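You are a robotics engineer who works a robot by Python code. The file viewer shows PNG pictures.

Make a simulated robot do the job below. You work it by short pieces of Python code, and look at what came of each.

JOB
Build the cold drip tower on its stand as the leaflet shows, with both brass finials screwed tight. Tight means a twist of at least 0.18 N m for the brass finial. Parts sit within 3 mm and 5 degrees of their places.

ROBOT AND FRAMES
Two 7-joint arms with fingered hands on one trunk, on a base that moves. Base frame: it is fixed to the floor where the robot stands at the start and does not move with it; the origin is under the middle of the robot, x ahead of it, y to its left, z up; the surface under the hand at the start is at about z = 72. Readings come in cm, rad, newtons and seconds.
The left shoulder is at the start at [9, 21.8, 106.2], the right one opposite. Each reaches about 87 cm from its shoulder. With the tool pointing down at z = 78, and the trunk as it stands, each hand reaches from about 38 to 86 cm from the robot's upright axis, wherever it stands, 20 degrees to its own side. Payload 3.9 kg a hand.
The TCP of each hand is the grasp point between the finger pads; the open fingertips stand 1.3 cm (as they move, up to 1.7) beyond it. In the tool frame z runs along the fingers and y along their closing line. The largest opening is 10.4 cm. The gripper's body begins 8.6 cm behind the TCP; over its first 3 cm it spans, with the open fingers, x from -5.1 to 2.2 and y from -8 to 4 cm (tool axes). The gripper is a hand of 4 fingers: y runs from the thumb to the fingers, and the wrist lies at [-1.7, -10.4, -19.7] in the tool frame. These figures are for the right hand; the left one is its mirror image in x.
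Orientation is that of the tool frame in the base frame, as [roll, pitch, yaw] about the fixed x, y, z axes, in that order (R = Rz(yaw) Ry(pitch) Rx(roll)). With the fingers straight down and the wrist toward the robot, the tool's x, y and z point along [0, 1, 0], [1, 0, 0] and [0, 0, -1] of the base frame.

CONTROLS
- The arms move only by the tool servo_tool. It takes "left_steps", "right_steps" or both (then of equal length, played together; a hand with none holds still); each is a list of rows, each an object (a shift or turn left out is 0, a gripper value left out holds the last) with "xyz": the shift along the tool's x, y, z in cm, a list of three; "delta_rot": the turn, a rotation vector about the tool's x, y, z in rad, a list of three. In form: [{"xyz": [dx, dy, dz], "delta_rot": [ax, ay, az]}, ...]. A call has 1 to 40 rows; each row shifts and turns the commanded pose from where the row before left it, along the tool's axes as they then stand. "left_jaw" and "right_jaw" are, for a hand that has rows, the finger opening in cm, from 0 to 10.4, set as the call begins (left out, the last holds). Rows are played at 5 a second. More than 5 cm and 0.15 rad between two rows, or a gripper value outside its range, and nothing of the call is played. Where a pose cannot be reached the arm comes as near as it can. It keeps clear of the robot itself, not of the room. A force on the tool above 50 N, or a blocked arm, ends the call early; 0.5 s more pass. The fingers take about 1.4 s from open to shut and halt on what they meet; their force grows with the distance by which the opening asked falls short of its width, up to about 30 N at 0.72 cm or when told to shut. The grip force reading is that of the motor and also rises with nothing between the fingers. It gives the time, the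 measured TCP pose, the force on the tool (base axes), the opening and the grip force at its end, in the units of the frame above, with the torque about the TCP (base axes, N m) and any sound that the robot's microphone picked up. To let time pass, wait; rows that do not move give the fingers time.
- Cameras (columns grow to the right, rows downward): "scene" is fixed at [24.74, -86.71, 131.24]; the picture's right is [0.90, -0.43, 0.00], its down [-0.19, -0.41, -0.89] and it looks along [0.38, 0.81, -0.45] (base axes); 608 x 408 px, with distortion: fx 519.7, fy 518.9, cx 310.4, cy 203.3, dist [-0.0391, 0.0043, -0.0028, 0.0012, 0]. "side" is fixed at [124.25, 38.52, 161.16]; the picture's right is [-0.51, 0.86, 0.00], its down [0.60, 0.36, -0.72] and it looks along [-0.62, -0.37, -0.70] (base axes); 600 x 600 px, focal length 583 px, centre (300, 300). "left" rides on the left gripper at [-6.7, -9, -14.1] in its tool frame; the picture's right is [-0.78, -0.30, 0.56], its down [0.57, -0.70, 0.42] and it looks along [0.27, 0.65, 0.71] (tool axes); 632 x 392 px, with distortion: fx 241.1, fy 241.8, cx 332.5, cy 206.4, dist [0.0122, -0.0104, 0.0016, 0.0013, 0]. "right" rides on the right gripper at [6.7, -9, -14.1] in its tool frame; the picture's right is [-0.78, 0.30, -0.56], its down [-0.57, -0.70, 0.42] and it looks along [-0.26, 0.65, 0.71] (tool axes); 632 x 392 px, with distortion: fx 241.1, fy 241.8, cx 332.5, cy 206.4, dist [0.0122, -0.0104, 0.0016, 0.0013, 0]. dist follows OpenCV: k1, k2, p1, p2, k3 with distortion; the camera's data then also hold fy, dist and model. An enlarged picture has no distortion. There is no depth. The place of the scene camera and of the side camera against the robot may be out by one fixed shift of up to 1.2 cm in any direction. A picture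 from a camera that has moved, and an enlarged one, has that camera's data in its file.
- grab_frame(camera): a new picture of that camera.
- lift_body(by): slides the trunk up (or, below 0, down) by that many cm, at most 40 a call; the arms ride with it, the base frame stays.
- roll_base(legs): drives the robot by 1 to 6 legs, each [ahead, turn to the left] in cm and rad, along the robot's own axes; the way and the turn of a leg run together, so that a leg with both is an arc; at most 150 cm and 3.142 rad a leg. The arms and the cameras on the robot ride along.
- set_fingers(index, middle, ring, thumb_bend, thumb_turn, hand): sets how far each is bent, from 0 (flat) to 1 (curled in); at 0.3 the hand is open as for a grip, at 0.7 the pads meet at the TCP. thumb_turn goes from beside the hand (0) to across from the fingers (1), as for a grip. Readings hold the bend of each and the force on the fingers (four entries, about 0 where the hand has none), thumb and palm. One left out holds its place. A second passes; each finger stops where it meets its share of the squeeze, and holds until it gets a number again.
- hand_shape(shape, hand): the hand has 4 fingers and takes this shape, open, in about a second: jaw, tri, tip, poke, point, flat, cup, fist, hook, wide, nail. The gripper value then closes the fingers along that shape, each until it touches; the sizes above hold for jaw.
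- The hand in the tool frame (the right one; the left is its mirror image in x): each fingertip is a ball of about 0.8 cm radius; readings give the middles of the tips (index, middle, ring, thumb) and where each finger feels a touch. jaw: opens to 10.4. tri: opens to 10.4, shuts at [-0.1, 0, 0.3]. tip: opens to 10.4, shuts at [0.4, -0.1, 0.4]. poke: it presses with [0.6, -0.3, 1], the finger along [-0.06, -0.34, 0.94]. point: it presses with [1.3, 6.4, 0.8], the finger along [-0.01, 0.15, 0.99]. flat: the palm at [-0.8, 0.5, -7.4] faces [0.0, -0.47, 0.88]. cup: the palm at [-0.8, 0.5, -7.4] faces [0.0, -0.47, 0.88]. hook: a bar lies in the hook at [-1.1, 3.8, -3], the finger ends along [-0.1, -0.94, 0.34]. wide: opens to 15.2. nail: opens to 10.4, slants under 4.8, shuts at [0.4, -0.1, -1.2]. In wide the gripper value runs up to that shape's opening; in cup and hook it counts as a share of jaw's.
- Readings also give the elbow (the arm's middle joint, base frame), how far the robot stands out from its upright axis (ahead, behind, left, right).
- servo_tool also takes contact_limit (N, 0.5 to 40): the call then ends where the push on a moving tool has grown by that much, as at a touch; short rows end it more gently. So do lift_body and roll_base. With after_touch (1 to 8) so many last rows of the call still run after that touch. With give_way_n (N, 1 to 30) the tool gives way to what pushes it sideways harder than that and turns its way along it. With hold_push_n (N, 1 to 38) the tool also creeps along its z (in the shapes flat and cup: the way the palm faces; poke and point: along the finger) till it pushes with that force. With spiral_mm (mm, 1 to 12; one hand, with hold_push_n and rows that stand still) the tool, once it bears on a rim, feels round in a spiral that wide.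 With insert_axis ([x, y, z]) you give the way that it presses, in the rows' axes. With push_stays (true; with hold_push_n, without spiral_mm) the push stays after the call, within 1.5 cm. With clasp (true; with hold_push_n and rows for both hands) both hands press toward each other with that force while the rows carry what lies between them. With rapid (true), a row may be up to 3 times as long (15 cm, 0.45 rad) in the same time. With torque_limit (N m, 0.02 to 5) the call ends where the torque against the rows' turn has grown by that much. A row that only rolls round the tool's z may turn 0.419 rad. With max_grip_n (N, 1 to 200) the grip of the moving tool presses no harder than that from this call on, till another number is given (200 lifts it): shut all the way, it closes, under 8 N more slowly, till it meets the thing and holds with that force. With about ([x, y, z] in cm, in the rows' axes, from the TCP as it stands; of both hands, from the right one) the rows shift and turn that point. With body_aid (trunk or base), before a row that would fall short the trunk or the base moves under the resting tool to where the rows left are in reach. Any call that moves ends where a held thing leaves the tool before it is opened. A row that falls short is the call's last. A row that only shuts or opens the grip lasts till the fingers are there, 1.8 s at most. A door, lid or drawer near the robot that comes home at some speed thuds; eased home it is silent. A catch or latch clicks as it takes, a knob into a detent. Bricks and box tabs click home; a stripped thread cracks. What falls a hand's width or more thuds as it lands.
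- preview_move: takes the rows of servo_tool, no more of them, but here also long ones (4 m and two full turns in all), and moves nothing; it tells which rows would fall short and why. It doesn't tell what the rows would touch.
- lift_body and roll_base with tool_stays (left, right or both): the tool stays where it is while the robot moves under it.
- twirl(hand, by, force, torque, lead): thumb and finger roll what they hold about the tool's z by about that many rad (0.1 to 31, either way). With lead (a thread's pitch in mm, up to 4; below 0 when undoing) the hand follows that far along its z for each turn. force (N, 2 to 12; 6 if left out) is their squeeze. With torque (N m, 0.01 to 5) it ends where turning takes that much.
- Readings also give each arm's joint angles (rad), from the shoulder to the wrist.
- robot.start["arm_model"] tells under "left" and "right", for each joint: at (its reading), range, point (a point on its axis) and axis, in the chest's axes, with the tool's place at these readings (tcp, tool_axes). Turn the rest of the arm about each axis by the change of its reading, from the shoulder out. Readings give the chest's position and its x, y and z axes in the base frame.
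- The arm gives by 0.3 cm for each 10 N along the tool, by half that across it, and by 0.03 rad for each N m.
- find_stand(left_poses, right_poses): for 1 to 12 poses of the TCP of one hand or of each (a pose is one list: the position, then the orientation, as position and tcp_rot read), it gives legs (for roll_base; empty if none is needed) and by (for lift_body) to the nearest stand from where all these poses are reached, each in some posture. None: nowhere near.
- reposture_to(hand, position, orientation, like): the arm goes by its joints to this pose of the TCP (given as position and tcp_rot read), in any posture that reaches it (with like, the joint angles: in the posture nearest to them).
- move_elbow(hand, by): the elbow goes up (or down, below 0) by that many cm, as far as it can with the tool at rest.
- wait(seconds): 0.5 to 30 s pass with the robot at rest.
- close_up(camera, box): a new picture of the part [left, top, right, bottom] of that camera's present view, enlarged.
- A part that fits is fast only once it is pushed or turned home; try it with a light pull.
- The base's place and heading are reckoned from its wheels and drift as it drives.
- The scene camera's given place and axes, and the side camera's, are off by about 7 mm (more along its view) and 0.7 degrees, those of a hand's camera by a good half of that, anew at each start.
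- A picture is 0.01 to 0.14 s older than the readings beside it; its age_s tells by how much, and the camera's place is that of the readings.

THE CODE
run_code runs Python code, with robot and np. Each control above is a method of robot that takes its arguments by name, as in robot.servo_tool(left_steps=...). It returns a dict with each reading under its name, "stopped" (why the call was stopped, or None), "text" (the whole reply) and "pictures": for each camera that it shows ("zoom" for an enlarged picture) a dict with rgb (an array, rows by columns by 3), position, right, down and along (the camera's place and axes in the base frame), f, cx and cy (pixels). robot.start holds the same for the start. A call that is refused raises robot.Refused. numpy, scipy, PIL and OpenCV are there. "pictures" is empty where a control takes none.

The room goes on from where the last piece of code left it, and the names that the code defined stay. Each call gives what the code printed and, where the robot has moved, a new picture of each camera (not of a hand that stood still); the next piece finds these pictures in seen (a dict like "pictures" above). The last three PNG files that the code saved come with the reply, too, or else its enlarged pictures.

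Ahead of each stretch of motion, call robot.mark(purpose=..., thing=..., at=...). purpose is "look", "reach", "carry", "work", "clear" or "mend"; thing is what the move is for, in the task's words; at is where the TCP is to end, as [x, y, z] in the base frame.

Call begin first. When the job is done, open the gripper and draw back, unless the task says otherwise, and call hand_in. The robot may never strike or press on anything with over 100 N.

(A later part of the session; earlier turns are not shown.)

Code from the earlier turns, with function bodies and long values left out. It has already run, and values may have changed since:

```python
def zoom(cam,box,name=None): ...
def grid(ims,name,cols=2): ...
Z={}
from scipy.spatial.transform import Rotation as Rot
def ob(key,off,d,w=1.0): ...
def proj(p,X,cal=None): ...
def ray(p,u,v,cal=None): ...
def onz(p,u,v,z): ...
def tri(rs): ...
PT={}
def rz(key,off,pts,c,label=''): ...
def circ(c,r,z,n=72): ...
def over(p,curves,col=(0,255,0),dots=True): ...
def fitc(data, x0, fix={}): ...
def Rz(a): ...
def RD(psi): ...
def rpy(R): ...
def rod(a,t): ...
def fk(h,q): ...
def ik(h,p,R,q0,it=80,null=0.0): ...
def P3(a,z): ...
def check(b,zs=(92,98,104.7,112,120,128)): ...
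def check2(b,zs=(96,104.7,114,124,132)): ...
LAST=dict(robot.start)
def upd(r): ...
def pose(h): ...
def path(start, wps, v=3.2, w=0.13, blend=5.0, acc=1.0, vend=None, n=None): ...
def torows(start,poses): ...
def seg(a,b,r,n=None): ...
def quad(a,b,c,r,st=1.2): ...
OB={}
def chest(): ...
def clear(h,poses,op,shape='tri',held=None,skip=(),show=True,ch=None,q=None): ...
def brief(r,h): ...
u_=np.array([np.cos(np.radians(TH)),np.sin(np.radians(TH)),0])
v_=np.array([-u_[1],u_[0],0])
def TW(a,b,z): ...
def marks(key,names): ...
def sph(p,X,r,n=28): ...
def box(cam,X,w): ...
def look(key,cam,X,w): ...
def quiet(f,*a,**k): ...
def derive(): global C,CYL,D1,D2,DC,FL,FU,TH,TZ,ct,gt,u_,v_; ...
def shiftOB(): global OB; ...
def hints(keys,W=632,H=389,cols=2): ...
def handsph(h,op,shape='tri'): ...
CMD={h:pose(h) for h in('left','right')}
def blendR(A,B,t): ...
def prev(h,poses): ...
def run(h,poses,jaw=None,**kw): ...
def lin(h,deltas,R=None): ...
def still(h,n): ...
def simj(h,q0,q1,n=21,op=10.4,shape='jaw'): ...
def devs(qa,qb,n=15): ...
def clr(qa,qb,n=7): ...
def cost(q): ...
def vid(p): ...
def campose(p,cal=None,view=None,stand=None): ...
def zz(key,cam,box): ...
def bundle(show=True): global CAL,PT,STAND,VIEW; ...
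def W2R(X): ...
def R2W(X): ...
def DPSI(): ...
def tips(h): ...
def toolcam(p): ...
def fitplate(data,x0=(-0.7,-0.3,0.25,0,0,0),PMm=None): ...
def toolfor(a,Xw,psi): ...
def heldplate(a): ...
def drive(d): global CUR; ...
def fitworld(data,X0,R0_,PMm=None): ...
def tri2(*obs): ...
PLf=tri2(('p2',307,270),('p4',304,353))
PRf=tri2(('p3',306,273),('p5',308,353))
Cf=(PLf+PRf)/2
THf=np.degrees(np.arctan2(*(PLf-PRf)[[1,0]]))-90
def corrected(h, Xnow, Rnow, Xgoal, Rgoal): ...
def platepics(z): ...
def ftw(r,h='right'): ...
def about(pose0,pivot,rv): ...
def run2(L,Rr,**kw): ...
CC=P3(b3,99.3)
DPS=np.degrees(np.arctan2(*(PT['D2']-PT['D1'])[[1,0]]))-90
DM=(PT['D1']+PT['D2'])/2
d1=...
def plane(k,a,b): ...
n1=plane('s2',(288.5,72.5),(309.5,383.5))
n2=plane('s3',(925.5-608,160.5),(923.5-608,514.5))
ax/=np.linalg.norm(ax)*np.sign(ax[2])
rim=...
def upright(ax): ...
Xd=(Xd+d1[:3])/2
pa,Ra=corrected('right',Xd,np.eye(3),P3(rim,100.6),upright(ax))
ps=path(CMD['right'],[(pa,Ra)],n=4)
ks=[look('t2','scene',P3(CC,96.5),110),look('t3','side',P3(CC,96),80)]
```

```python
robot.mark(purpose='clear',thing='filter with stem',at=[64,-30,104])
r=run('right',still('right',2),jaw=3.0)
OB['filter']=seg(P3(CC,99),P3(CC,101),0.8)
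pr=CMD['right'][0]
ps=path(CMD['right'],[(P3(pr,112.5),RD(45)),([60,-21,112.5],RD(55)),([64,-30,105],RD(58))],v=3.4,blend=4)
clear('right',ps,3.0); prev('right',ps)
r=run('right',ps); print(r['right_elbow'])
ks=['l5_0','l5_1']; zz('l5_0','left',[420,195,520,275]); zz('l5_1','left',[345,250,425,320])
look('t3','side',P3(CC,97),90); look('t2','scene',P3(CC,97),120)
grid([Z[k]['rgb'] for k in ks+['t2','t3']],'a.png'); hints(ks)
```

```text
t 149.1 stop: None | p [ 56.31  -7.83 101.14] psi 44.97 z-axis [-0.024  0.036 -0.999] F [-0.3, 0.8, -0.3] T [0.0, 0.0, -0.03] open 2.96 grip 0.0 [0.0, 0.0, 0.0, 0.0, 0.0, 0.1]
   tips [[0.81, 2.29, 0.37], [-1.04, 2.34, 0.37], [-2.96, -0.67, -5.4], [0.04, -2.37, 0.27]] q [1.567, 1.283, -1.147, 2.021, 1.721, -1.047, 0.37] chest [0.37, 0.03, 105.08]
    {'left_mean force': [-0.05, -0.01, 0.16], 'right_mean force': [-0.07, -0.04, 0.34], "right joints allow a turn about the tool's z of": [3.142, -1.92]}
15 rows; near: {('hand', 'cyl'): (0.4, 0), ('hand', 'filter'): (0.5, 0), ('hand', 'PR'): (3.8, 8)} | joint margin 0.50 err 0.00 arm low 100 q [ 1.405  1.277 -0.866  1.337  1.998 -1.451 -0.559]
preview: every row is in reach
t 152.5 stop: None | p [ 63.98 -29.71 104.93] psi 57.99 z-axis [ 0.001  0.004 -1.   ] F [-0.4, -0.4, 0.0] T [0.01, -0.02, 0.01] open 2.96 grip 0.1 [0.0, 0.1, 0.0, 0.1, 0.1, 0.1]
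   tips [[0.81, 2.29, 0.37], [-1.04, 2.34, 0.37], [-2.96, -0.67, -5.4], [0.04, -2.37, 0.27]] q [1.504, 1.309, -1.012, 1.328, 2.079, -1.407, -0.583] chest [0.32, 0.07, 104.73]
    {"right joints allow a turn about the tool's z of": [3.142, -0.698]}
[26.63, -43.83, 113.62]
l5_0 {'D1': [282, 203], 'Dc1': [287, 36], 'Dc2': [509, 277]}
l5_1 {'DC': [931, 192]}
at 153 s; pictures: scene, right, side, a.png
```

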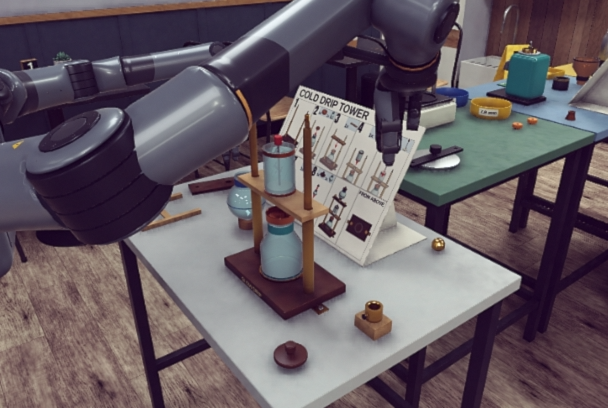

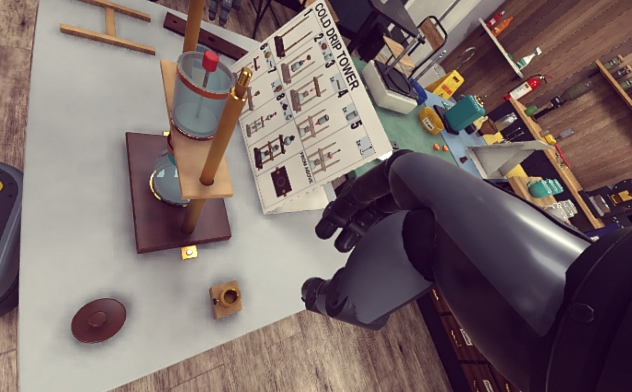

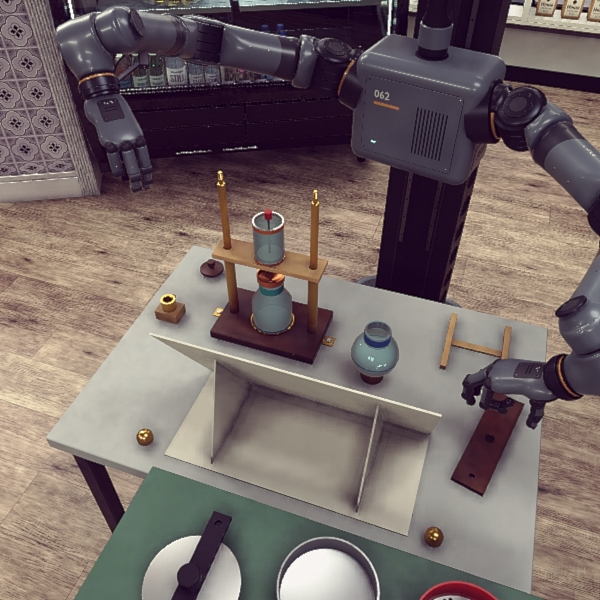

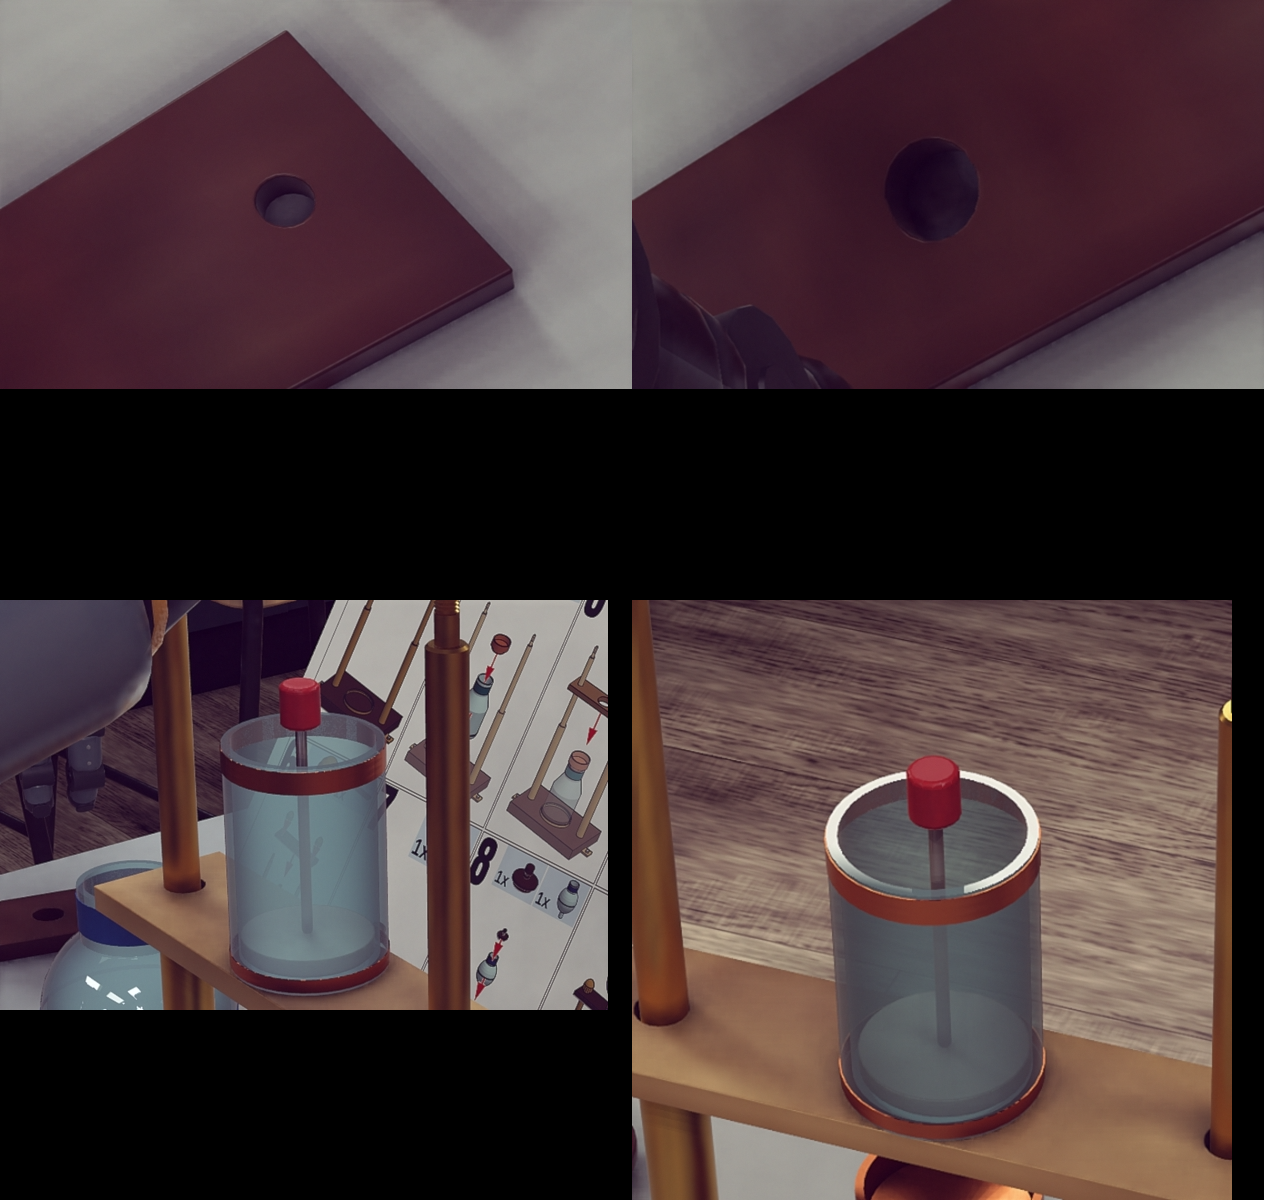

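```python
print(pose('left')[0],CMD['left'][0])
Rd=RD(DPS-DPSI())@Rot.from_rotvec([np.radians(-1),0,0]).as_matrix()
g=W2R(P3(DM,74.2))
robot.mark(purpose='reach',thing='dark top plate',at=P3(g,73.3).tolist())
r=run('left',path(CMD['left'],[(g+[0,0,2],Rd),(g,Rd)],v=2.4,acc=0.8),jaw=6.9)
r=run('left',lin('left',[[0,0,-0.3]]+[[0,0,-0.15]]*7),contact_limit=3)
```

```text
[59.89 39.02 81.9 ] [59.982 39.014 82.006]
t 154.2 stop: None | p [60.16 38.87 74.15] psi -92.06 z-axis [ 0.   -0.02 -1.  ] F [0.7, 0.0, 0.4] T [0.02, -0.01, -0.04] open 6.88 grip 0.0 [0.0, 0.1, 0.0, 0.0, 0.0, 0.1]
   tips [[-1.07, 4.14, 0.33], [1.08, 4.21, 0.37], [3.02, -0.63, -5.39], [0.01, -4.32, 0.25]] q [0.894, 1.066, -0.773, 0.993, 1.991, -1.532, -1.597] chest [0.39, 0.08, 105.06]
    {"left joints allow a turn about the tool's z of": [0.524, -4.189]}
t 156.3 stop: stopped in row 8 (left hand): the force on the tool changed by as much as was asked; the commanded pose now lies on the row's line, as far along as the tool got | p [59.91 39.05 73.28] psi -92.12 z-axis [ 0.002 -0.014 -1.   ] F [-0.4, 0.0, 0.4] T [0.06, 0.0, 0.01] open 6.93 grip 0.1 [0.0, 0.1, 0.0, 0.1, 0.6, 0.1]
   tips [[-1.07, 4.14, 0.33], [1.08, 4.21, 0.37], [3.02, -0.63, -5.39], [0.01, -4.32, 0.25]] q [0.881, 1.061, -0.771, 0.993, 1.984, -1.524, -1.604] chest [0.35, 0.05, 105.05]
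    {'left_touch': [None, None, None, [-0.48, -4.93, 1.24]], "left joints allow a turn about the tool's z of": [0.524, -4.189], 'stopped in row 8 (left hand)': "the force on the tool changed by as much as was asked; the commanded pose now lies on the row's line, as far along as the tool got"}
at 156 s; pictures: scene, left, side
```

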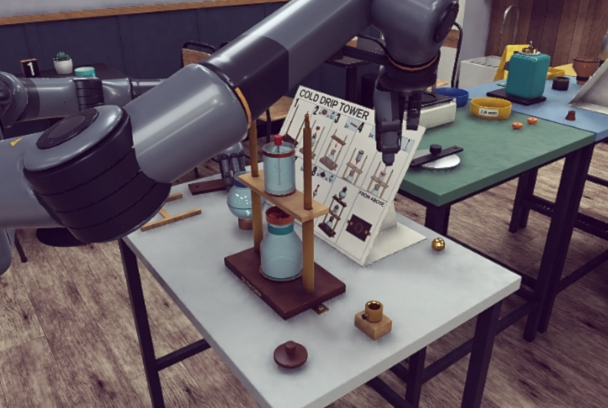

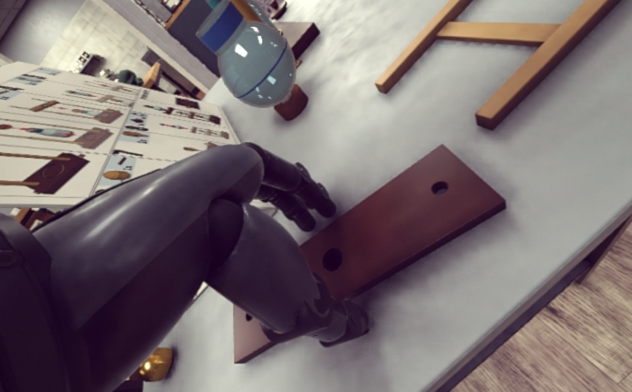

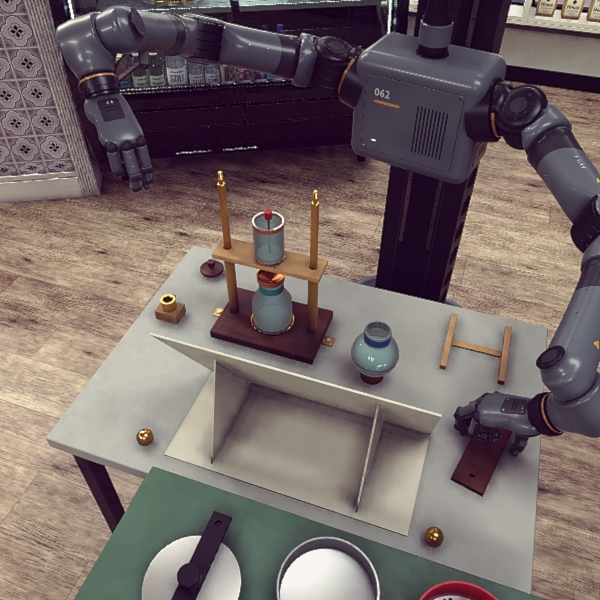

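```python
r=run('left',lin('left',[[0,0,-0.1]]+[[0,0,0]]*5),jaw=0,max_grip_n=17); ftw(r,'left')
zz('d0','left',[400,135,520,235]); zz('d0b','left',[215,295,305,375])
grid([Z[k]['rgb'] for k in('d0','d0b')],'a.png')
```

```text
t 157.9 stop: None | p [60.02 39.04 73.33] psi -92.12 z-axis [ 0.003 -0.013 -1.   ] F [0.0, 1.5, 2.8] T [0.16, 0.01, 0.0] open 4.85 grip 17.5 [7.4, 7.5, 0.0, 0.0, 18.3, 0.0]
   tips [[-1.02, 3.0, 0.4], [1.13, 2.96, 0.4], [2.95, -0.59, -5.8], [0.02, -3.65, 0.3]] q [0.883, 1.059, -0.771, 0.991, 1.983, -1.522, -1.604] chest [0.34, 0.06, 105.06]
    {'left_mean force': [-0.26, 0.86, 2.42], 'left_touch': [[-0.98, 2.5, 0.4], [1.03, 2.45, 0.45], None, [-0.11, -3.37, 0.52]], 'right_mean force': [0.1, 0.01, 0.16], "left joints allow a turn about the tool's z of": [0.524, -4.189]}
F(u,v,z) [-0.09  0.89  2.42] T(u,v,z) [ 0.159 -0.021  0.   ]
at 158 s; pictures: scene, left, side, a.png
```

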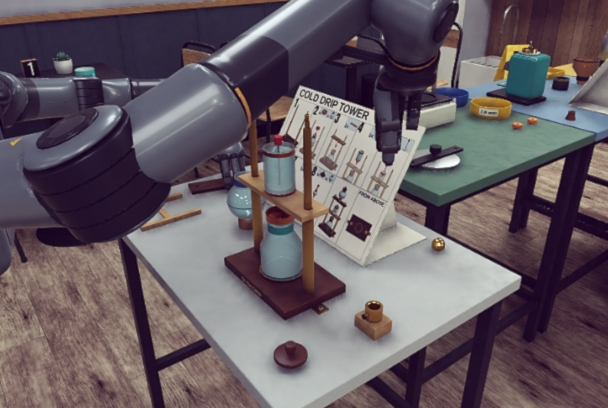

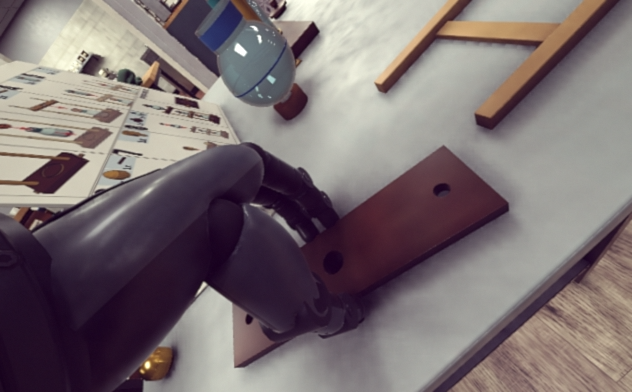

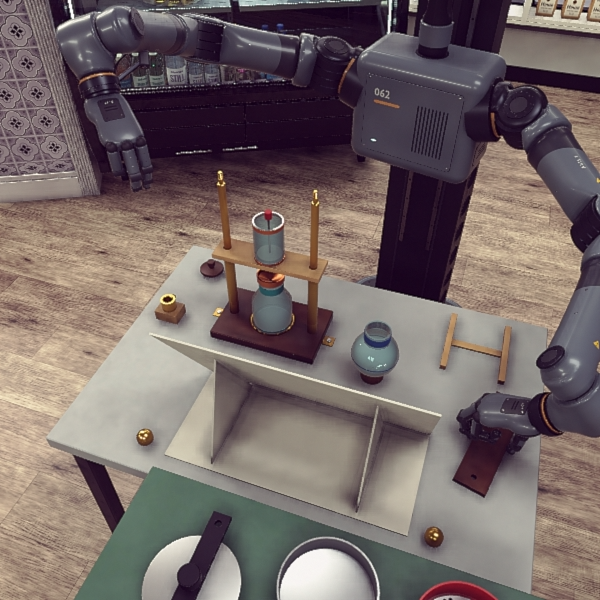

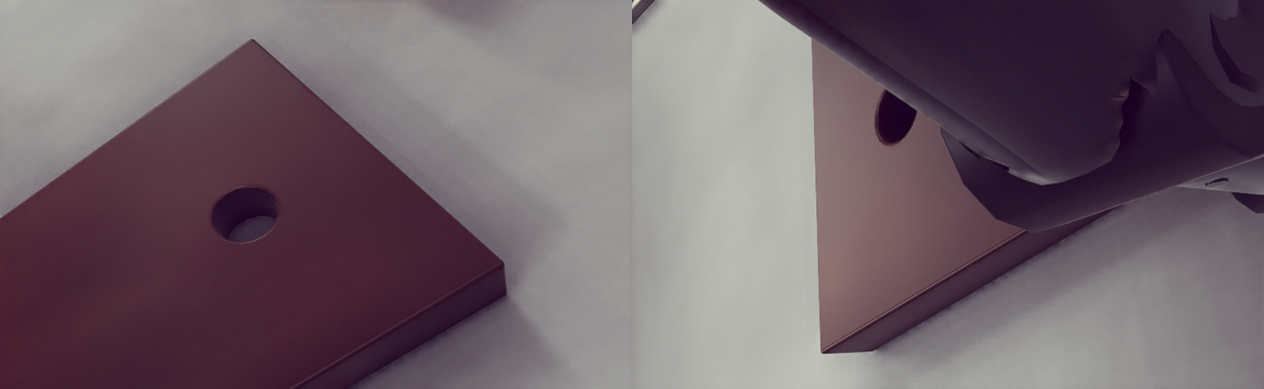

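```python
e0=fitplate([('d0',(0,0),dict(H2=(245,214),fl=(252,39),fr=(503,263),frb=(506,294))),('d0b',(632,0),dict(nr=(822,353),nrb=(875,350),H1=(895,114)))],x0=(0,-.3,.25,0,0,0))
robot.mark(purpose='carry',thing='dark top plate',at=TW(0.3,0,106.3).tolist())
r=run('left',lin('left',[[0,0,0.3],[0,0,0.6],[0,0,0.7],[0,0,0.5]]))
zz('d1','left',[400,135,520,235]); zz('d1b','left',[215,295,305,375])
grid([Z[k]['rgb'] for k in('d1','d1b')],'a.png')
```

```text
centre [ 0.069 -0.27   0.203] rot deg [-0.54   0.394 -0.006] rms 1.22
t 159.0 stop: None | p [60.02 38.99 75.32] psi -92.06 z-axis [ 0.   -0.02 -1.  ] F [0.2, -0.7, -1.0] T [-0.02, -0.04, -0.02] open 4.72 grip 16.9 [8.9, 8.2, 0.1, 0.1, 17.0, 0.0]
   tips [[-1.02, 3.0, 0.4], [1.13, 2.96, 0.4], [3.03, -0.53, -6.41], [0.02, -3.65, 0.3]] q [0.888, 1.089, -0.754, 1.03, 1.995, -1.545, -1.573] chest [0.38, 0.07, 105.06]
    {'left_touch': [[-0.88, 2.59, 0.31], [1.0, 2.45, 0.45], None, [0.0, -3.05, 0.28]], "left joints allow a turn about the tool's z of": [0.524, -4.189]}
at 159 s; pictures: scene, left, side, a.png
```

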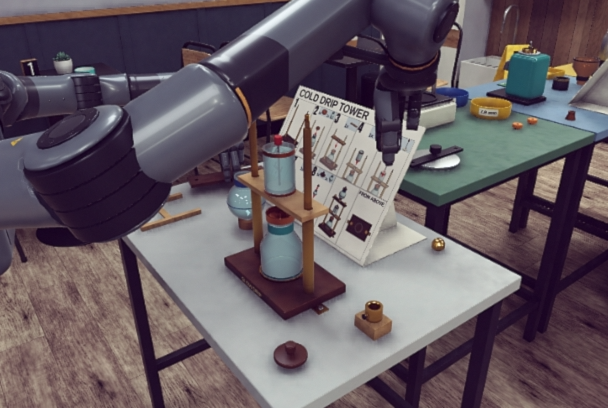

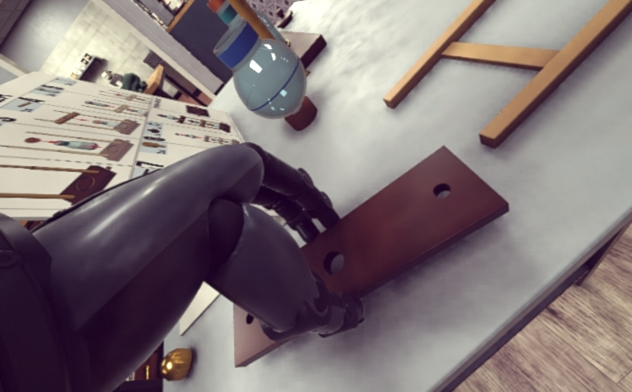

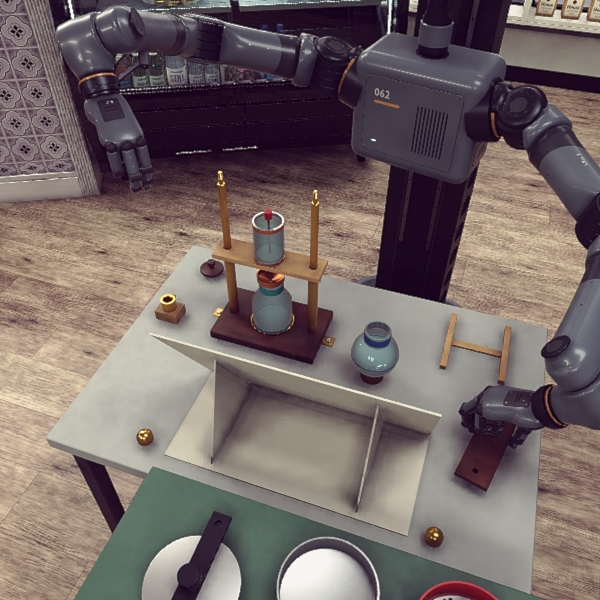

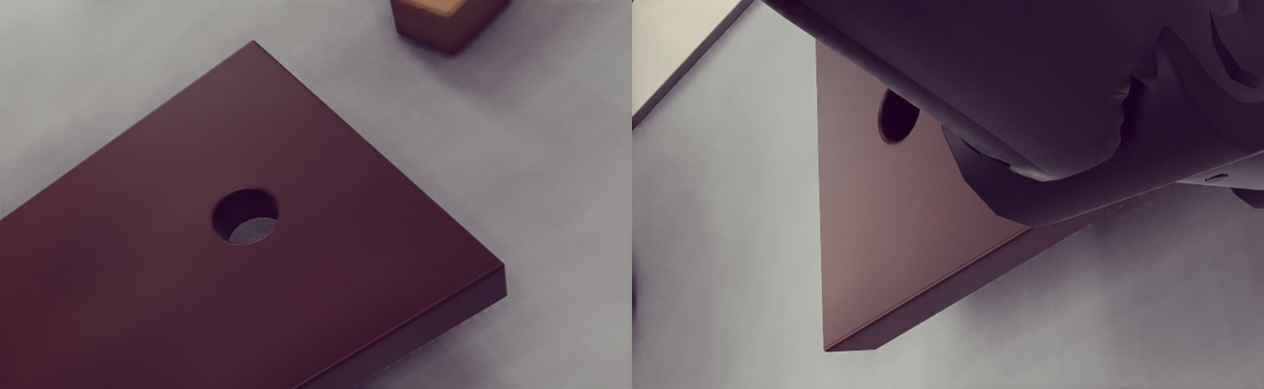

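```python
print(CMD['left'],pose('left'))
pg,Rg=toolfor(e0,P3(Cf,109.3),THf); print(pg,Rg)
for n in OB: print(n,OB[n][:,:3].min(0),OB[n][:,:3].max(0),OB[n][:,3].max())
zz('a','scene',[0,0,608,408]); zz('b','side',[0,0,600,600])
grid([Z['a']['rgb'],Z['b']['rgb']],'g.png')
```

```text
(array([59.98 , 39.024, 75.332]), array([[ 0.999, -0.038,  0.001],
       [-0.038, -0.999, -0.017],
       [ 0.001,  0.017, -1.   ]])) (array([60.02, 38.99, 75.32]), array([[ 0.999, -0.036,  0.   ],
       [-0.036, -0.999, -0.02 ],
       [ 0.001,  0.02 , -1.   ]]))
[ 56.552  -7.989 109.501] [[-0.197  0.98  -0.008]
 [ 0.98   0.197 -0.009]
 [-0.007 -0.009 -1.   ]]
PL [54.586  0.487 74.   ] [ 54.586   0.487 107.1  ] 1.0
PR [ 57.905 -16.203  74.   ] [ 57.905 -16.203 107.1  ] 1.0
leaflet [ 64.05 -10.92  72.23] [90.95 33.72 98.73] 0.3
base [ 47.444 -19.927  73.53 ] [65.251  4.13  73.53 ] 0.6
globe [57.063 15.289 73.13 ] [57.063 15.289 83.33 ] 4.45
carafe [56.433 -7.895 76.2  ] [56.433 -7.895 85.2  ] 4.5
valve [ 64.649 -28.126  72.63 ] [ 64.649 -28.126  75.73 ] 3.3
lid [ 48.977 -29.134  72.63 ] [ 48.977 -29.134  72.63 ] 2.9
shelf [ 52.092 -18.113  90.5  ] [60.378  2.362 90.5  ] 0.75
cyl [56.309 -7.926 93.5  ] [56.309 -7.926 97.3  ] 3.2
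filter [56.309 -7.926 99.   ] [ 56.309  -7.926 101.   ] 0.8
at 159 s; pictures: g.png
```

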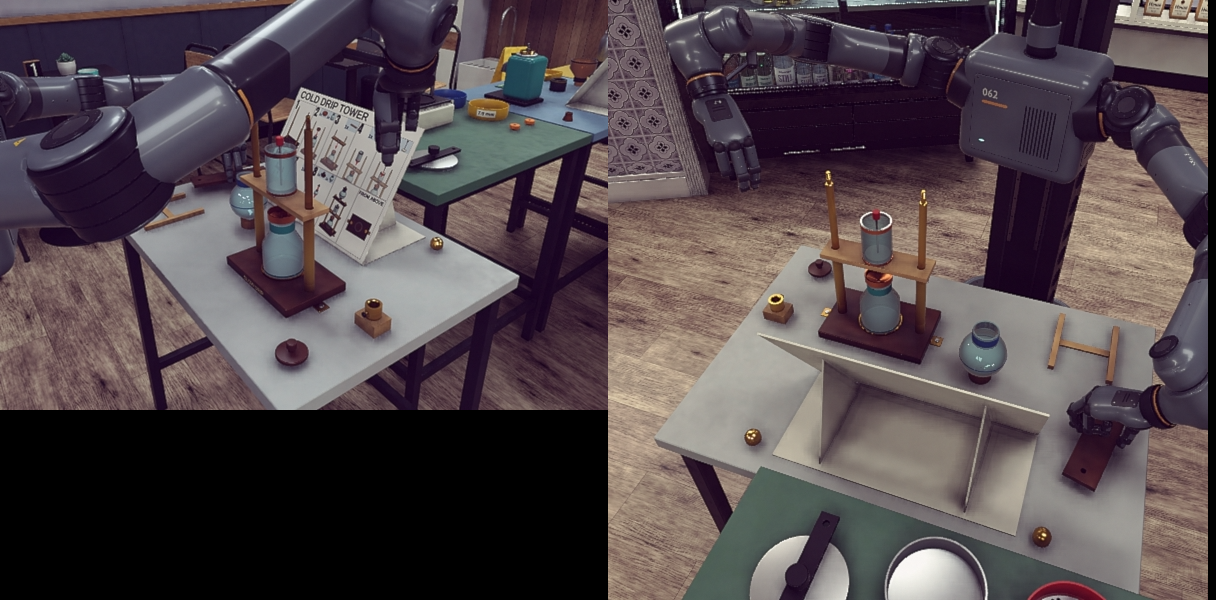

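```python
pg,Rg=toolfor(e0,P3(Cf,109.2),THf)
WL=[(np.array([58.5,39,88.]),RD(-86)),(np.array([54.5,30,105.]),RD(-55)),(np.array([55.3,12,113.3]),RD(-12)),(pg+[0,0,3.5],Rg),(pg,Rg)]
PLp=path(CMD['left'],WL,v=3.0,w=0.12,blend=7,acc=0.8); print(len(PLp))
ql=clear('left',PLp,5.5,'tri',held=heldplate(e0)); prev('left',PLp)
def armsph(h,q,ch=None):
    cp,cR=ch or chest(); pts=fk(h,q)[2]@cR.T+cp
    return np.r_[seg(pts[1],pts[3],7,10),seg(pts[3],pts[5],6,12)],pts
def sight(A,cam,X):
    c=np.array([24.74,-86.71,131.24]) if cam=='scene' else np.array([124.25,38.52,161.16])
    d=(X-c); L=np.linalg.norm(d); d/=L; t=np.clip((A[:,:3]-c)@d,0,L)
    return (np.linalg.norm(A[:,:3]-c-t[:,None]*d,axis=1)-A[:,3]).min()
print('elbow now',LAST['right_elbow'] if 'right_elbow' in LAST else [k for k in LAST if 'elbow' in k])
A,pts=armsph('right',np.array(LAST['right_joint angles'])); print(pts,[sight(A,'scene',X) for X in (PLf,PRf)])
for tgt in [(70,-30,88),(72,-26,84),(72,-22,82),(74,-24,84)]:
    PRp=path(CMD['right'],[(np.array(tgt,float),RD(58))],n=len(PLp))
    q=clear('right',PRp,3,'tri'); A,pts=armsph('right',q); print(tgt,pts[3],pts[5],[round(sight(A,'scene',X),1) for X in (PLf,PRf)])
look('f1','scene',PT['FR'],30); look('f2','side',PT['FR'],36); look('f3','side',PT['FL'],36)
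grid([Z[k]['rgb'] for k in('f1','f2','f3')],'g.png',3)
```

```text
29
29 rows; near: {('held', 'PL'): (0.5, 28), ('held', 'PR'): (0.5, 28)} | joint margin 0.39 err 0.00 arm low 89 q [ 2.137  0.676 -1.456  1.645  1.558 -1.546  1.612]
preview: every row is in reach
elbow now [26.59, -43.94, 113.8]
[[  7.226 -15.341 105.068]
 [  9.224 -21.744 106.882]
 [ 13.739 -28.911 108.737]
 [ 26.57  -43.955 114.007]
 [ 36.957 -42.854 118.335]
 [ 59.864 -39.603 124.643]
 [ 61.614 -36.785 120.259]] [np.float64(-4.423917184915583), np.float64(-2.282835551511139)]
29 rows; near: {} | joint margin 0.60 err 0.00 arm low 96 q [ 1.121  1.    -0.741  1.137  1.751 -1.307 -0.744]
(70, -30, 88) [ 30.9   -40.899 103.392] [ 65.902 -39.75  107.651] [np.float64(7.2), np.float64(3.4)]
29 rows; near: {} | joint margin 0.60 err 0.00 arm low 95 q [ 1.123  0.871 -0.771  1.06   1.68  -1.239 -0.741]
(72, -26, 84) [ 32.757 -38.109 101.599] [ 67.902 -35.749 103.651] [np.float64(9.0), np.float64(5.2)]
29 rows; near: {} | joint margin 0.60 err 0.00 arm low 93 q [ 1.104  0.829 -0.806  1.119  1.637 -1.174 -0.664]
(72, -22, 82) [ 33.07  -37.265 100.483] [ 67.903 -31.749 101.651] [np.float64(9.7), np.float64(5.7)]
29 rows; near: {} | joint margin 0.60 err 0.00 arm low 95 q [ 1.196  0.765 -0.783  0.908  1.653 -1.245 -0.776]
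(74, -24, 84) [ 34.675 -35.054 102.106] [ 69.903 -33.749 103.651] [np.float64(7.9), np.float64(4.2)]
at 159 s; pictures: scene, side, g.png
```

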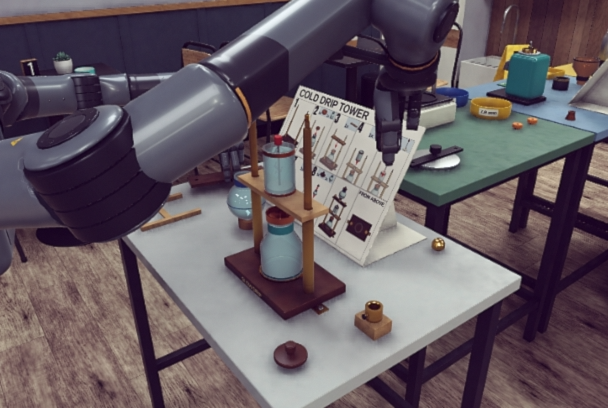

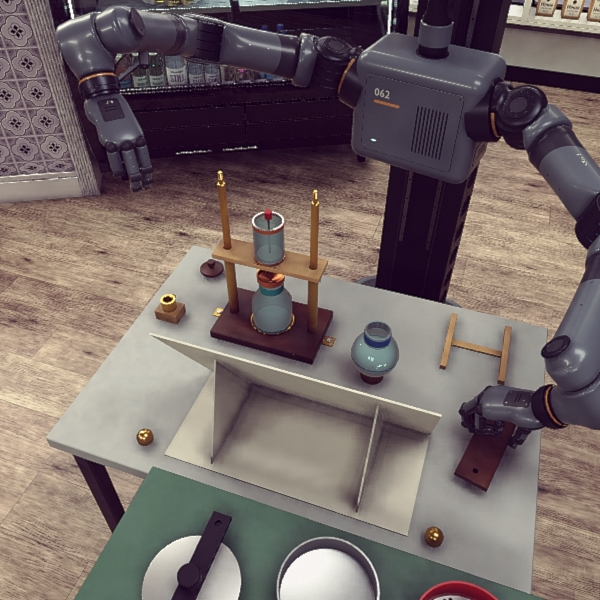

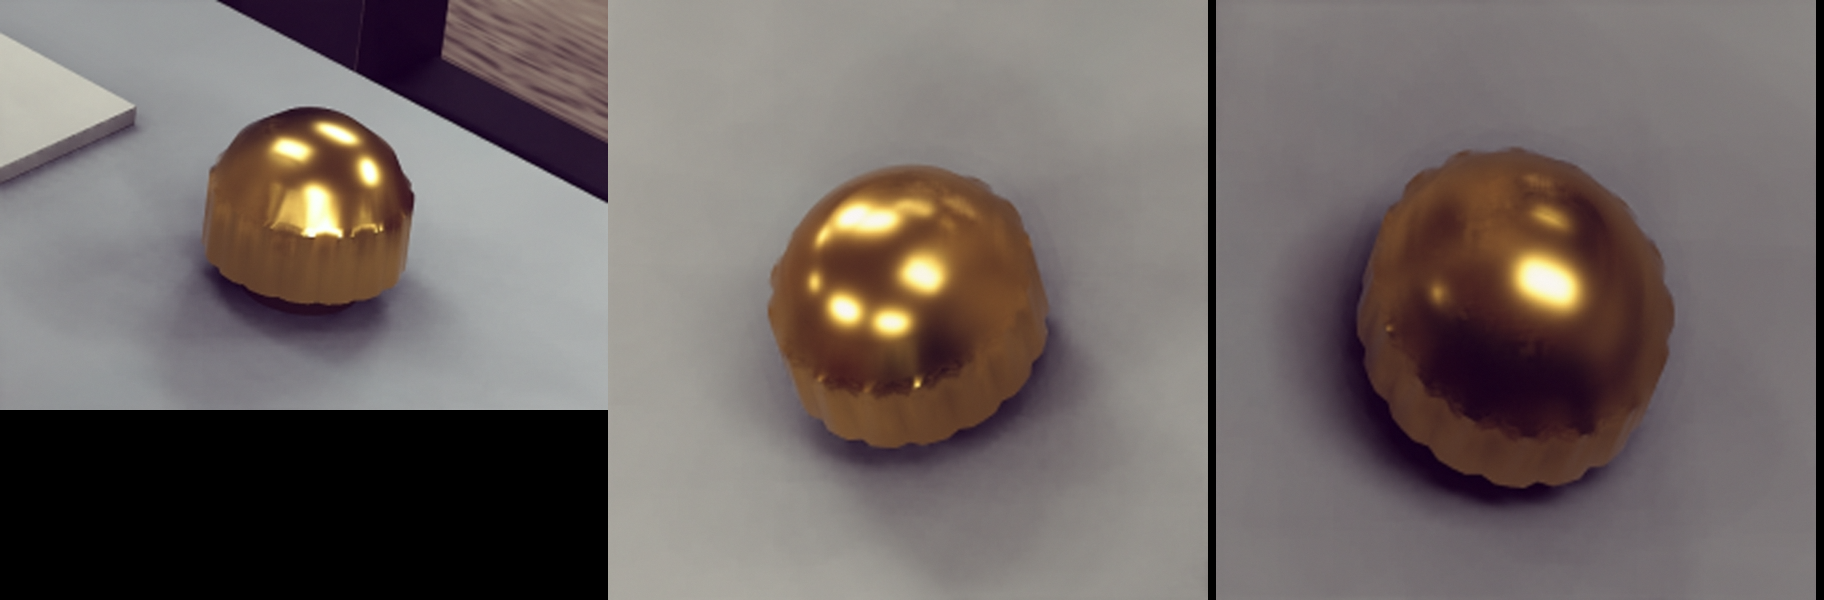

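```python
top=np.array([[*(P3(Cf,105.5)+a*v_+b*u_),0.75] for a in np.arange(-10,10.1,1) for b in np.arange(-2.2,2.3,1.1)])
OB['top']=top
cp,cR=chest(); print(cp,cR)
PRp=path(CMD['right'],[(np.array([72,-25,84.]),RD(58))],n=len(PLp))
qr=clear('right',PRp,3,'tri')
for D in (10,12,15):
    ch=(cp+[D,0,0],cR); print('D',D)
    for psi in(50,58,66):
        st=(np.array([72+D,-25,84.]),RD(58))
        pp=path(st,[(P3(PT['FR'],78),RD(psi)),(P3(PT['FR'],73.4),None)])
        q=clear('right',pp,4.5,'tip',ch=ch,q=qr)
    for psi in(-30,-40,-50,-60):
        st=(np.array([62+D,40,95.]),RD(psi))
        pp=path(st,[(P3(PT['FL'],80),RD(psi)),(P3(PT['FL'],73.4),None)])
        q=clear('left',pp,4.5,'tip',ch=ch)
print([ (k,LAST[k]) for k in LAST if 'stand' in k or 'out' in k])
```

```text
[  0.38   0.07 105.06] [[ 1.     0.009  0.   ]
 [-0.009  1.     0.   ]
 [-0.     0.     1.   ]]
29 rows; near: {} | joint margin 0.60 err 0.00 arm low 95 q [ 1.124  0.866 -0.78   1.081  1.673 -1.228 -0.716]
D 10
10 rows; near: {('arm', 'top'): (-2.1, 6), ('arm', 'PR'): (-2.6, 9), ('arm', 'shelf'): (0.8, 9), ('hand', 'leaflet'): (0.8, 9), ('arm', 'cyl'): (3.1, 9)} | joint margin 0.23 err 3.78 arm low 86 q [ 1.338  0.251 -0.918  0.266  1.632 -0.959 -0.836]
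10 rows; near: {('arm', 'PR'): (-1.0, 9), ('arm', 'top'): (-0.6, 6), ('hand', 'leaflet'): (0.6, 9), ('arm', 'shelf'): (1.3, 9)} | joint margin 0.35 err 4.61 arm low 87 q [ 1.292  0.309 -0.863  0.389  1.59  -1.022 -0.917]
10 rows; near: {('arm', 'top'): (2.1, 6), ('arm', 'PR'): (1.0, 8), ('hand', 'leaflet'): (0.6, 9), ('arm', 'shelf'): (1.7, 9)} | joint margin 0.57 err 5.78 arm low 87 q [ 1.21   0.395 -0.829  0.606  1.57  -1.099 -0.953]
11 rows; near: {('hand', 'leaflet'): (0.2, 10)} | joint margin 0.88 err 0.00 arm low 87 q [ 0.858  1.021 -0.81   1.145  1.536 -0.883 -0.396]
11 rows; near: {('hand', 'leaflet'): (-0.2, 10)} | joint margin 0.82 err 0.00 arm low 87 q [ 0.891  0.946 -0.729  0.997  1.621 -1.011 -0.694]
11 rows; near: {('hand', 'leaflet'): (-0.3, 10)} | joint margin 0.71 err 0.00 arm low 87 q [ 0.967  0.856 -0.676  0.791  1.67  -1.153 -0.979]
11 rows; near: {('hand', 'leaflet'): (-0.3, 10)} | joint margin 0.29 err 0.24 arm low 87 q [ 1.162  0.671 -0.563  0.328  1.589 -1.324 -1.353]
D 12
10 rows; near: {('arm', 'PR'): (-2.6, 7), ('arm', 'top'): (-1.5, 7), ('hand', 'leaflet'): (0.8, 9), ('arm', 'shelf'): (1.7, 9), ('arm', 'cyl'): (3.5, 9)} | joint margin 0.23 err 1.42 arm low 87 q [ 1.339  0.265 -0.913  0.281  1.628 -0.963 -0.828]
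10 rows; near: {('arm', 'PR'): (-1.7, 7), ('arm', 'top'): (-1.5, 6), ('hand', 'leaflet'): (0.6, 9), ('arm', 'shelf'): (1.8, 9)} | joint margin 0.28 err 2.71 arm low 87 q [ 1.32   0.283 -0.843  0.317  1.612 -1.041 -0.962]
10 rows; near: {('arm', 'PR'): (-0.4, 9), ('arm', 'top'): (-0.1, 6), ('hand', 'leaflet'): (0.6, 9), ('arm', 'shelf'): (2.0, 9)} | joint margin 0.38 err 4.14 arm low 87 q [ 1.279  0.323 -0.808  0.413  1.592 -1.121 -1.05 ]
11 rows; near: {('hand', 'leaflet'): (0.2, 10)} | joint margin 0.88 err 0.00 arm low 87 q [ 0.799  1.101 -0.813  1.28   1.533 -0.852 -0.333]
11 rows; near: {('hand', 'leaflet'): (-0.2, 10)} | joint margin 0.83 err 0.00 arm low 87 q [ 0.816  1.031 -0.728  1.155  1.629 -0.978 -0.628]
11 rows; near: {('hand', 'leaflet'): (-0.3, 10)} | joint margin 0.71 err 0.00 arm low 87 q [ 0.868  0.954 -0.674  0.998  1.687 -1.118 -0.893]
11 rows; near: {('hand', 'leaflet'): (-0.3, 10)} | joint margin 0.58 err 0.00 arm low 87 q [ 0.961  0.867 -0.658  0.787  1.722 -1.262 -1.152]
D 15
9 rows; near: {('hand', 'leaflet'): (0.8, 8), ('arm', 'shelf'): (3.8, 8)} | joint margin 0.79 err 0.00 arm low 87 q [ 1.127  0.504 -0.885  0.861  1.425 -0.959 -0.507]
9 rows; near: {('hand', 'leaflet'): (0.6, 8), ('arm', 'PR'): (2.4, 8), ('arm', 'shelf'): (3.2, 8), ('arm', 'top'): (4.0, 8)} | joint margin 0.63 err 0.00 arm low 87 q [ 1.188  0.424 -0.825  0.664  1.514 -1.044 -0.78 ]
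9 rows; near: {('arm', 'PR'): (-2.0, 8), ('arm', 'top'): (-2.1, 7), ('hand', 'leaflet'): (0.6, 8), ('arm', 'shelf'): (3.0, 8), ('arm', 'cyl'): (3.5, 8)} | joint margin 0.21 err 0.78 arm low 87 q [ 1.342  0.266 -0.772  0.249  1.614 -1.139 -1.138]
11 rows; near: {('hand', 'leaflet'): (0.2, 10)} | joint margin 0.87 err 0.00 arm low 87 q [ 0.718  1.213 -0.814  1.451  1.531 -0.801 -0.256]
11 rows; near: {('hand', 'leaflet'): (-0.2, 10)} | joint margin 0.83 err 0.00 arm low 87 q [ 0.719  1.144 -0.721  1.345  1.642 -0.928 -0.553]
11 rows; near: {('hand', 'leaflet'): (-0.3, 10)} | joint margin 0.71 err 0.00 arm low 87 q [ 0.75   1.071 -0.659  1.22   1.71  -1.07  -0.81 ]
11 rows; near: {('hand', 'leaflet'): (-0.3, 10)} | joint margin 0.58 err 0.00 arm low 87 q [ 0.815  1.003 -0.641  1.074  1.758 -1.21  -1.043]
[('stands out', [69.8, 23.5, 55.0, 50.2]), ("left joints allow a turn about the tool's z of", [0.524, -4.189]), ("right joints allow a turn about the tool's z of", [3.142, -0.698])]
at 159 s; pictures: none, as the robot has not moved
```

```python
Lf=OB['leaflet']; OB['sheet']=Lf[Lf[:,2]<72.6]; OB['leaflet']=Lf[Lf[:,2]>=72.6]; print(len(OB['sheet']),len(OB['leaflet']))
for D in (17,18):
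    ch=(cp+[D,0,0],cR); print('D',D)
    for psi in(42,50,58):
        st=(np.array([71+D,-25,84.]),RD(psi))
        pp=path(st,[(P3(PT['FR'],78),RD(psi)),(P3(PT['FR'],73.4),None)])
        q=clear('right',pp,3.8,'tip',ch=ch,q=qr)
    for psi in(-10,-20,-30,-40):
        st=(np.array([62+D,44,95.]),RD(psi))
        pp=path(st,[(P3(PT['FL'],80),RD(psi)),(P3(PT['FL'],73.4),None)])
        q=clear('left',pp,3.8,'tip',ch=ch)
print([onz(Z['a'],u,v,72.0) for u,v in[(122,240),(290,408)]])
zz('t','scene',[0,200,320,408]); grid([Z['t']['rgb']],'g.png',1)
```

```text
648 936
D 17
9 rows; near: {('hand', 'leaflet'): (2.2, 8), ('hand', 'sheet'): (1.2, 8)} | joint margin 0.95 err 0.00 arm low 87 q [ 1.048  0.643 -0.973  1.156  1.285 -0.883 -0.142]
9 rows; near: {('hand', 'sheet'): (1.0, 8), ('hand', 'leaflet'): (3.6, 8)} | joint margin 0.88 err 0.00 arm low 87 q [ 1.063  0.601 -0.916  1.063  1.396 -0.942 -0.393]
9 rows; near: {('hand', 'sheet'): (0.9, 8)} | joint margin 0.79 err 0.00 arm low 87 q [ 1.093  0.546 -0.86   0.94   1.485 -1.022 -0.636]
11 rows; near: {('hand', 'leaflet'): (-0.3, 10), ('arm', 'leaflet'): (3.1, 10), ('hand', 'sheet'): (1.0, 10)} | joint margin 0.74 err 0.00 arm low 87 q [ 0.682  1.346 -0.952  1.684  1.122 -0.687  0.481]
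11 rows; near: {('hand', 'leaflet'): (1.1, 10), ('hand', 'sheet'): (0.6, 10)} | joint margin 0.81 err 0.00 arm low 87 q [ 0.679  1.328 -0.897  1.63   1.339 -0.692  0.132]
11 rows; near: {('hand', 'leaflet'): (2.9, 10), ('hand', 'sheet'): (0.2, 10)} | joint margin 0.89 err 0.00 arm low 87 q [ 0.662  1.28  -0.803  1.552  1.526 -0.769 -0.213]
11 rows; near: {('hand', 'sheet'): (-0.1, 10)} | joint margin 0.78 err 0.00 arm low 87 q [ 0.654  1.211 -0.705  1.453  1.647 -0.896 -0.514]
D 18
9 rows; near: {('hand', 'leaflet'): (2.2, 8), ('hand', 'sheet'): (1.2, 8)} | joint margin 0.95 err 0.00 arm low 87 q [ 1.025  0.679 -0.979  1.229  1.265 -0.881 -0.099]
9 rows; near: {('hand', 'sheet'): (1.0, 8), ('hand', 'leaflet'): (3.6, 8)} | joint margin 0.88 err 0.00 arm low 87 q [ 1.037  0.641 -0.924  1.146  1.38  -0.936 -0.347]
9 rows; near: {('hand', 'sheet'): (0.9, 8)} | joint margin 0.79 err 0.00 arm low 87 q [ 1.06   0.591 -0.871  1.038  1.473 -1.013 -0.584]
11 rows; near: {('hand', 'leaflet'): (-0.3, 10), ('arm', 'leaflet'): (3.1, 10), ('hand', 'sheet'): (1.0, 10)} | joint margin 0.71 err 0.00 arm low 87 q [ 0.658  1.378 -0.949  1.727  1.107 -0.675  0.508]
11 rows; near: {('hand', 'leaflet'): (1.1, 10), ('hand', 'sheet'): (0.6, 10)} | joint margin 0.77 err 0.00 arm low 87 q [ 0.656  1.362 -0.897  1.675  1.33  -0.675  0.157]
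11 rows; near: {('hand', 'leaflet'): (2.9, 10), ('hand', 'sheet'): (0.2, 10)} | joint margin 0.85 err 0.00 arm low 87 q [ 0.637  1.315 -0.802  1.599  1.526 -0.75  -0.194]
11 rows; near: {('hand', 'sheet'): (-0.1, 10)} | joint margin 0.78 err 0.00 arm low 87 q [ 0.624  1.245 -0.7    1.503  1.653 -0.878 -0.498]
[array([28.737, 21.177, 72.   ]), array([ 44.585, -38.113,  72.   ])]
at 159 s; pictures: g.png
```

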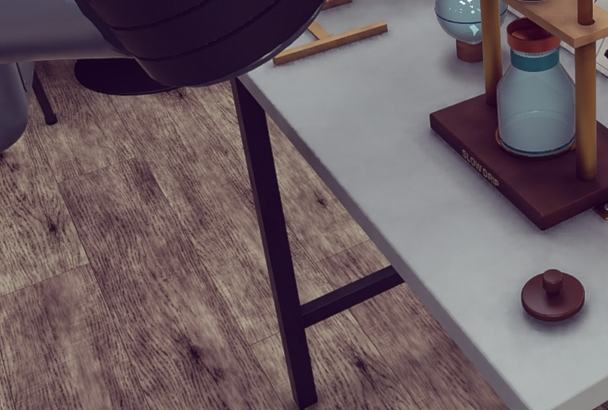

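```python
print('leg foot',[onz(Z['t'],u,v,0.0) for u,v in[(300,408),(316,403)]])
print('corner side',onz(Z['b'],548,325,72.0),onz(Z['b'],190,247,72.0))
zz('t2','side',[330,220,500,340]); zz('t3','scene',[100,300,260,408])
grid([Z['t2']['rgb'],Z['t3']['rgb']],'g.png',2)
print(robot.start['text'][:1500])
```

```text
leg foot [array([29.831, 37.255,  0.   ]), array([32.443, 37.146,  0.   ])]
corner side [26.105 41.127 72.   ] [ 44.139 -39.272  72.   ]
time_s: 0.0
left_position: [54.64, 13.1, 113.04]
left_tcp_rot: [3.141, 0.0, 1.569]
left_ft_force: [0.3, 0.0, -0.2]
left_torque: [0.0, -0.01, 0.0]
left_opening: 10.36
left_grasp_force: 0.0
left_shape: jaw
left_bend: [0.3, 0.3, 0.3, 0.3, 0.98]
left_finger forces: [0.0, 0.0, 0.0, 0.0, 0.0, 0.0]
left_fingertips: [[-1.15, 5.92, 0.2], [1.11, 6.03, 0.33], [3.48, 6.01, 0.02], [-0.01, -6.02, 0.1]]
left_joint angles: [1.339, 0.908, -0.471, 1.976, 1.171, -2.011, 1.045]
left_elbow: [33.86, 37.45, 107.62]
right_position: [54.46, -26.6, 114.43]
right_tcp_rot: [3.14, 0.001, 1.571]
right_ft_force: [-0.7, 0.4, -0.2]
right_torque: [-0.02, 0.02, 0.01]
right_opening: 10.39
right_grasp_force: 0.0
right_shape: jaw
right_bend: [0.3, 0.3, 0.3, 0.3, 0.98]
right_finger forces: [0.0, 0.1, 0.0, 0.0, 0.0, 0.0]
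right_fingertips: [[1.21, 5.9, 0.29], [-1.12, 6.0, 0.38], [-3.56, 5.95, -0.02], [-0.02, -5.91, 0.21]]
right_joint angles: [1.356, 1.412, -0.536, 1.573, -1.693, 1.705, -2.684]
right_elbow: [23.44, -46.36, 113.31]
trunk travel left (down, up): [-50.0, 44.0]
robot x, y, heading: [-0.14, -0.33, -0.001]
stands out: [62.3, 23.5, 45.1, 53.2]
chest position: [0.01, -0.14, 104.68]
chest axes: [[1.0, 0.0, -0.0002], [0.0, 1.0, 0.0001], [0.0002, -0.0001, 1.0]]
at 159 s; pictures: g.png
```

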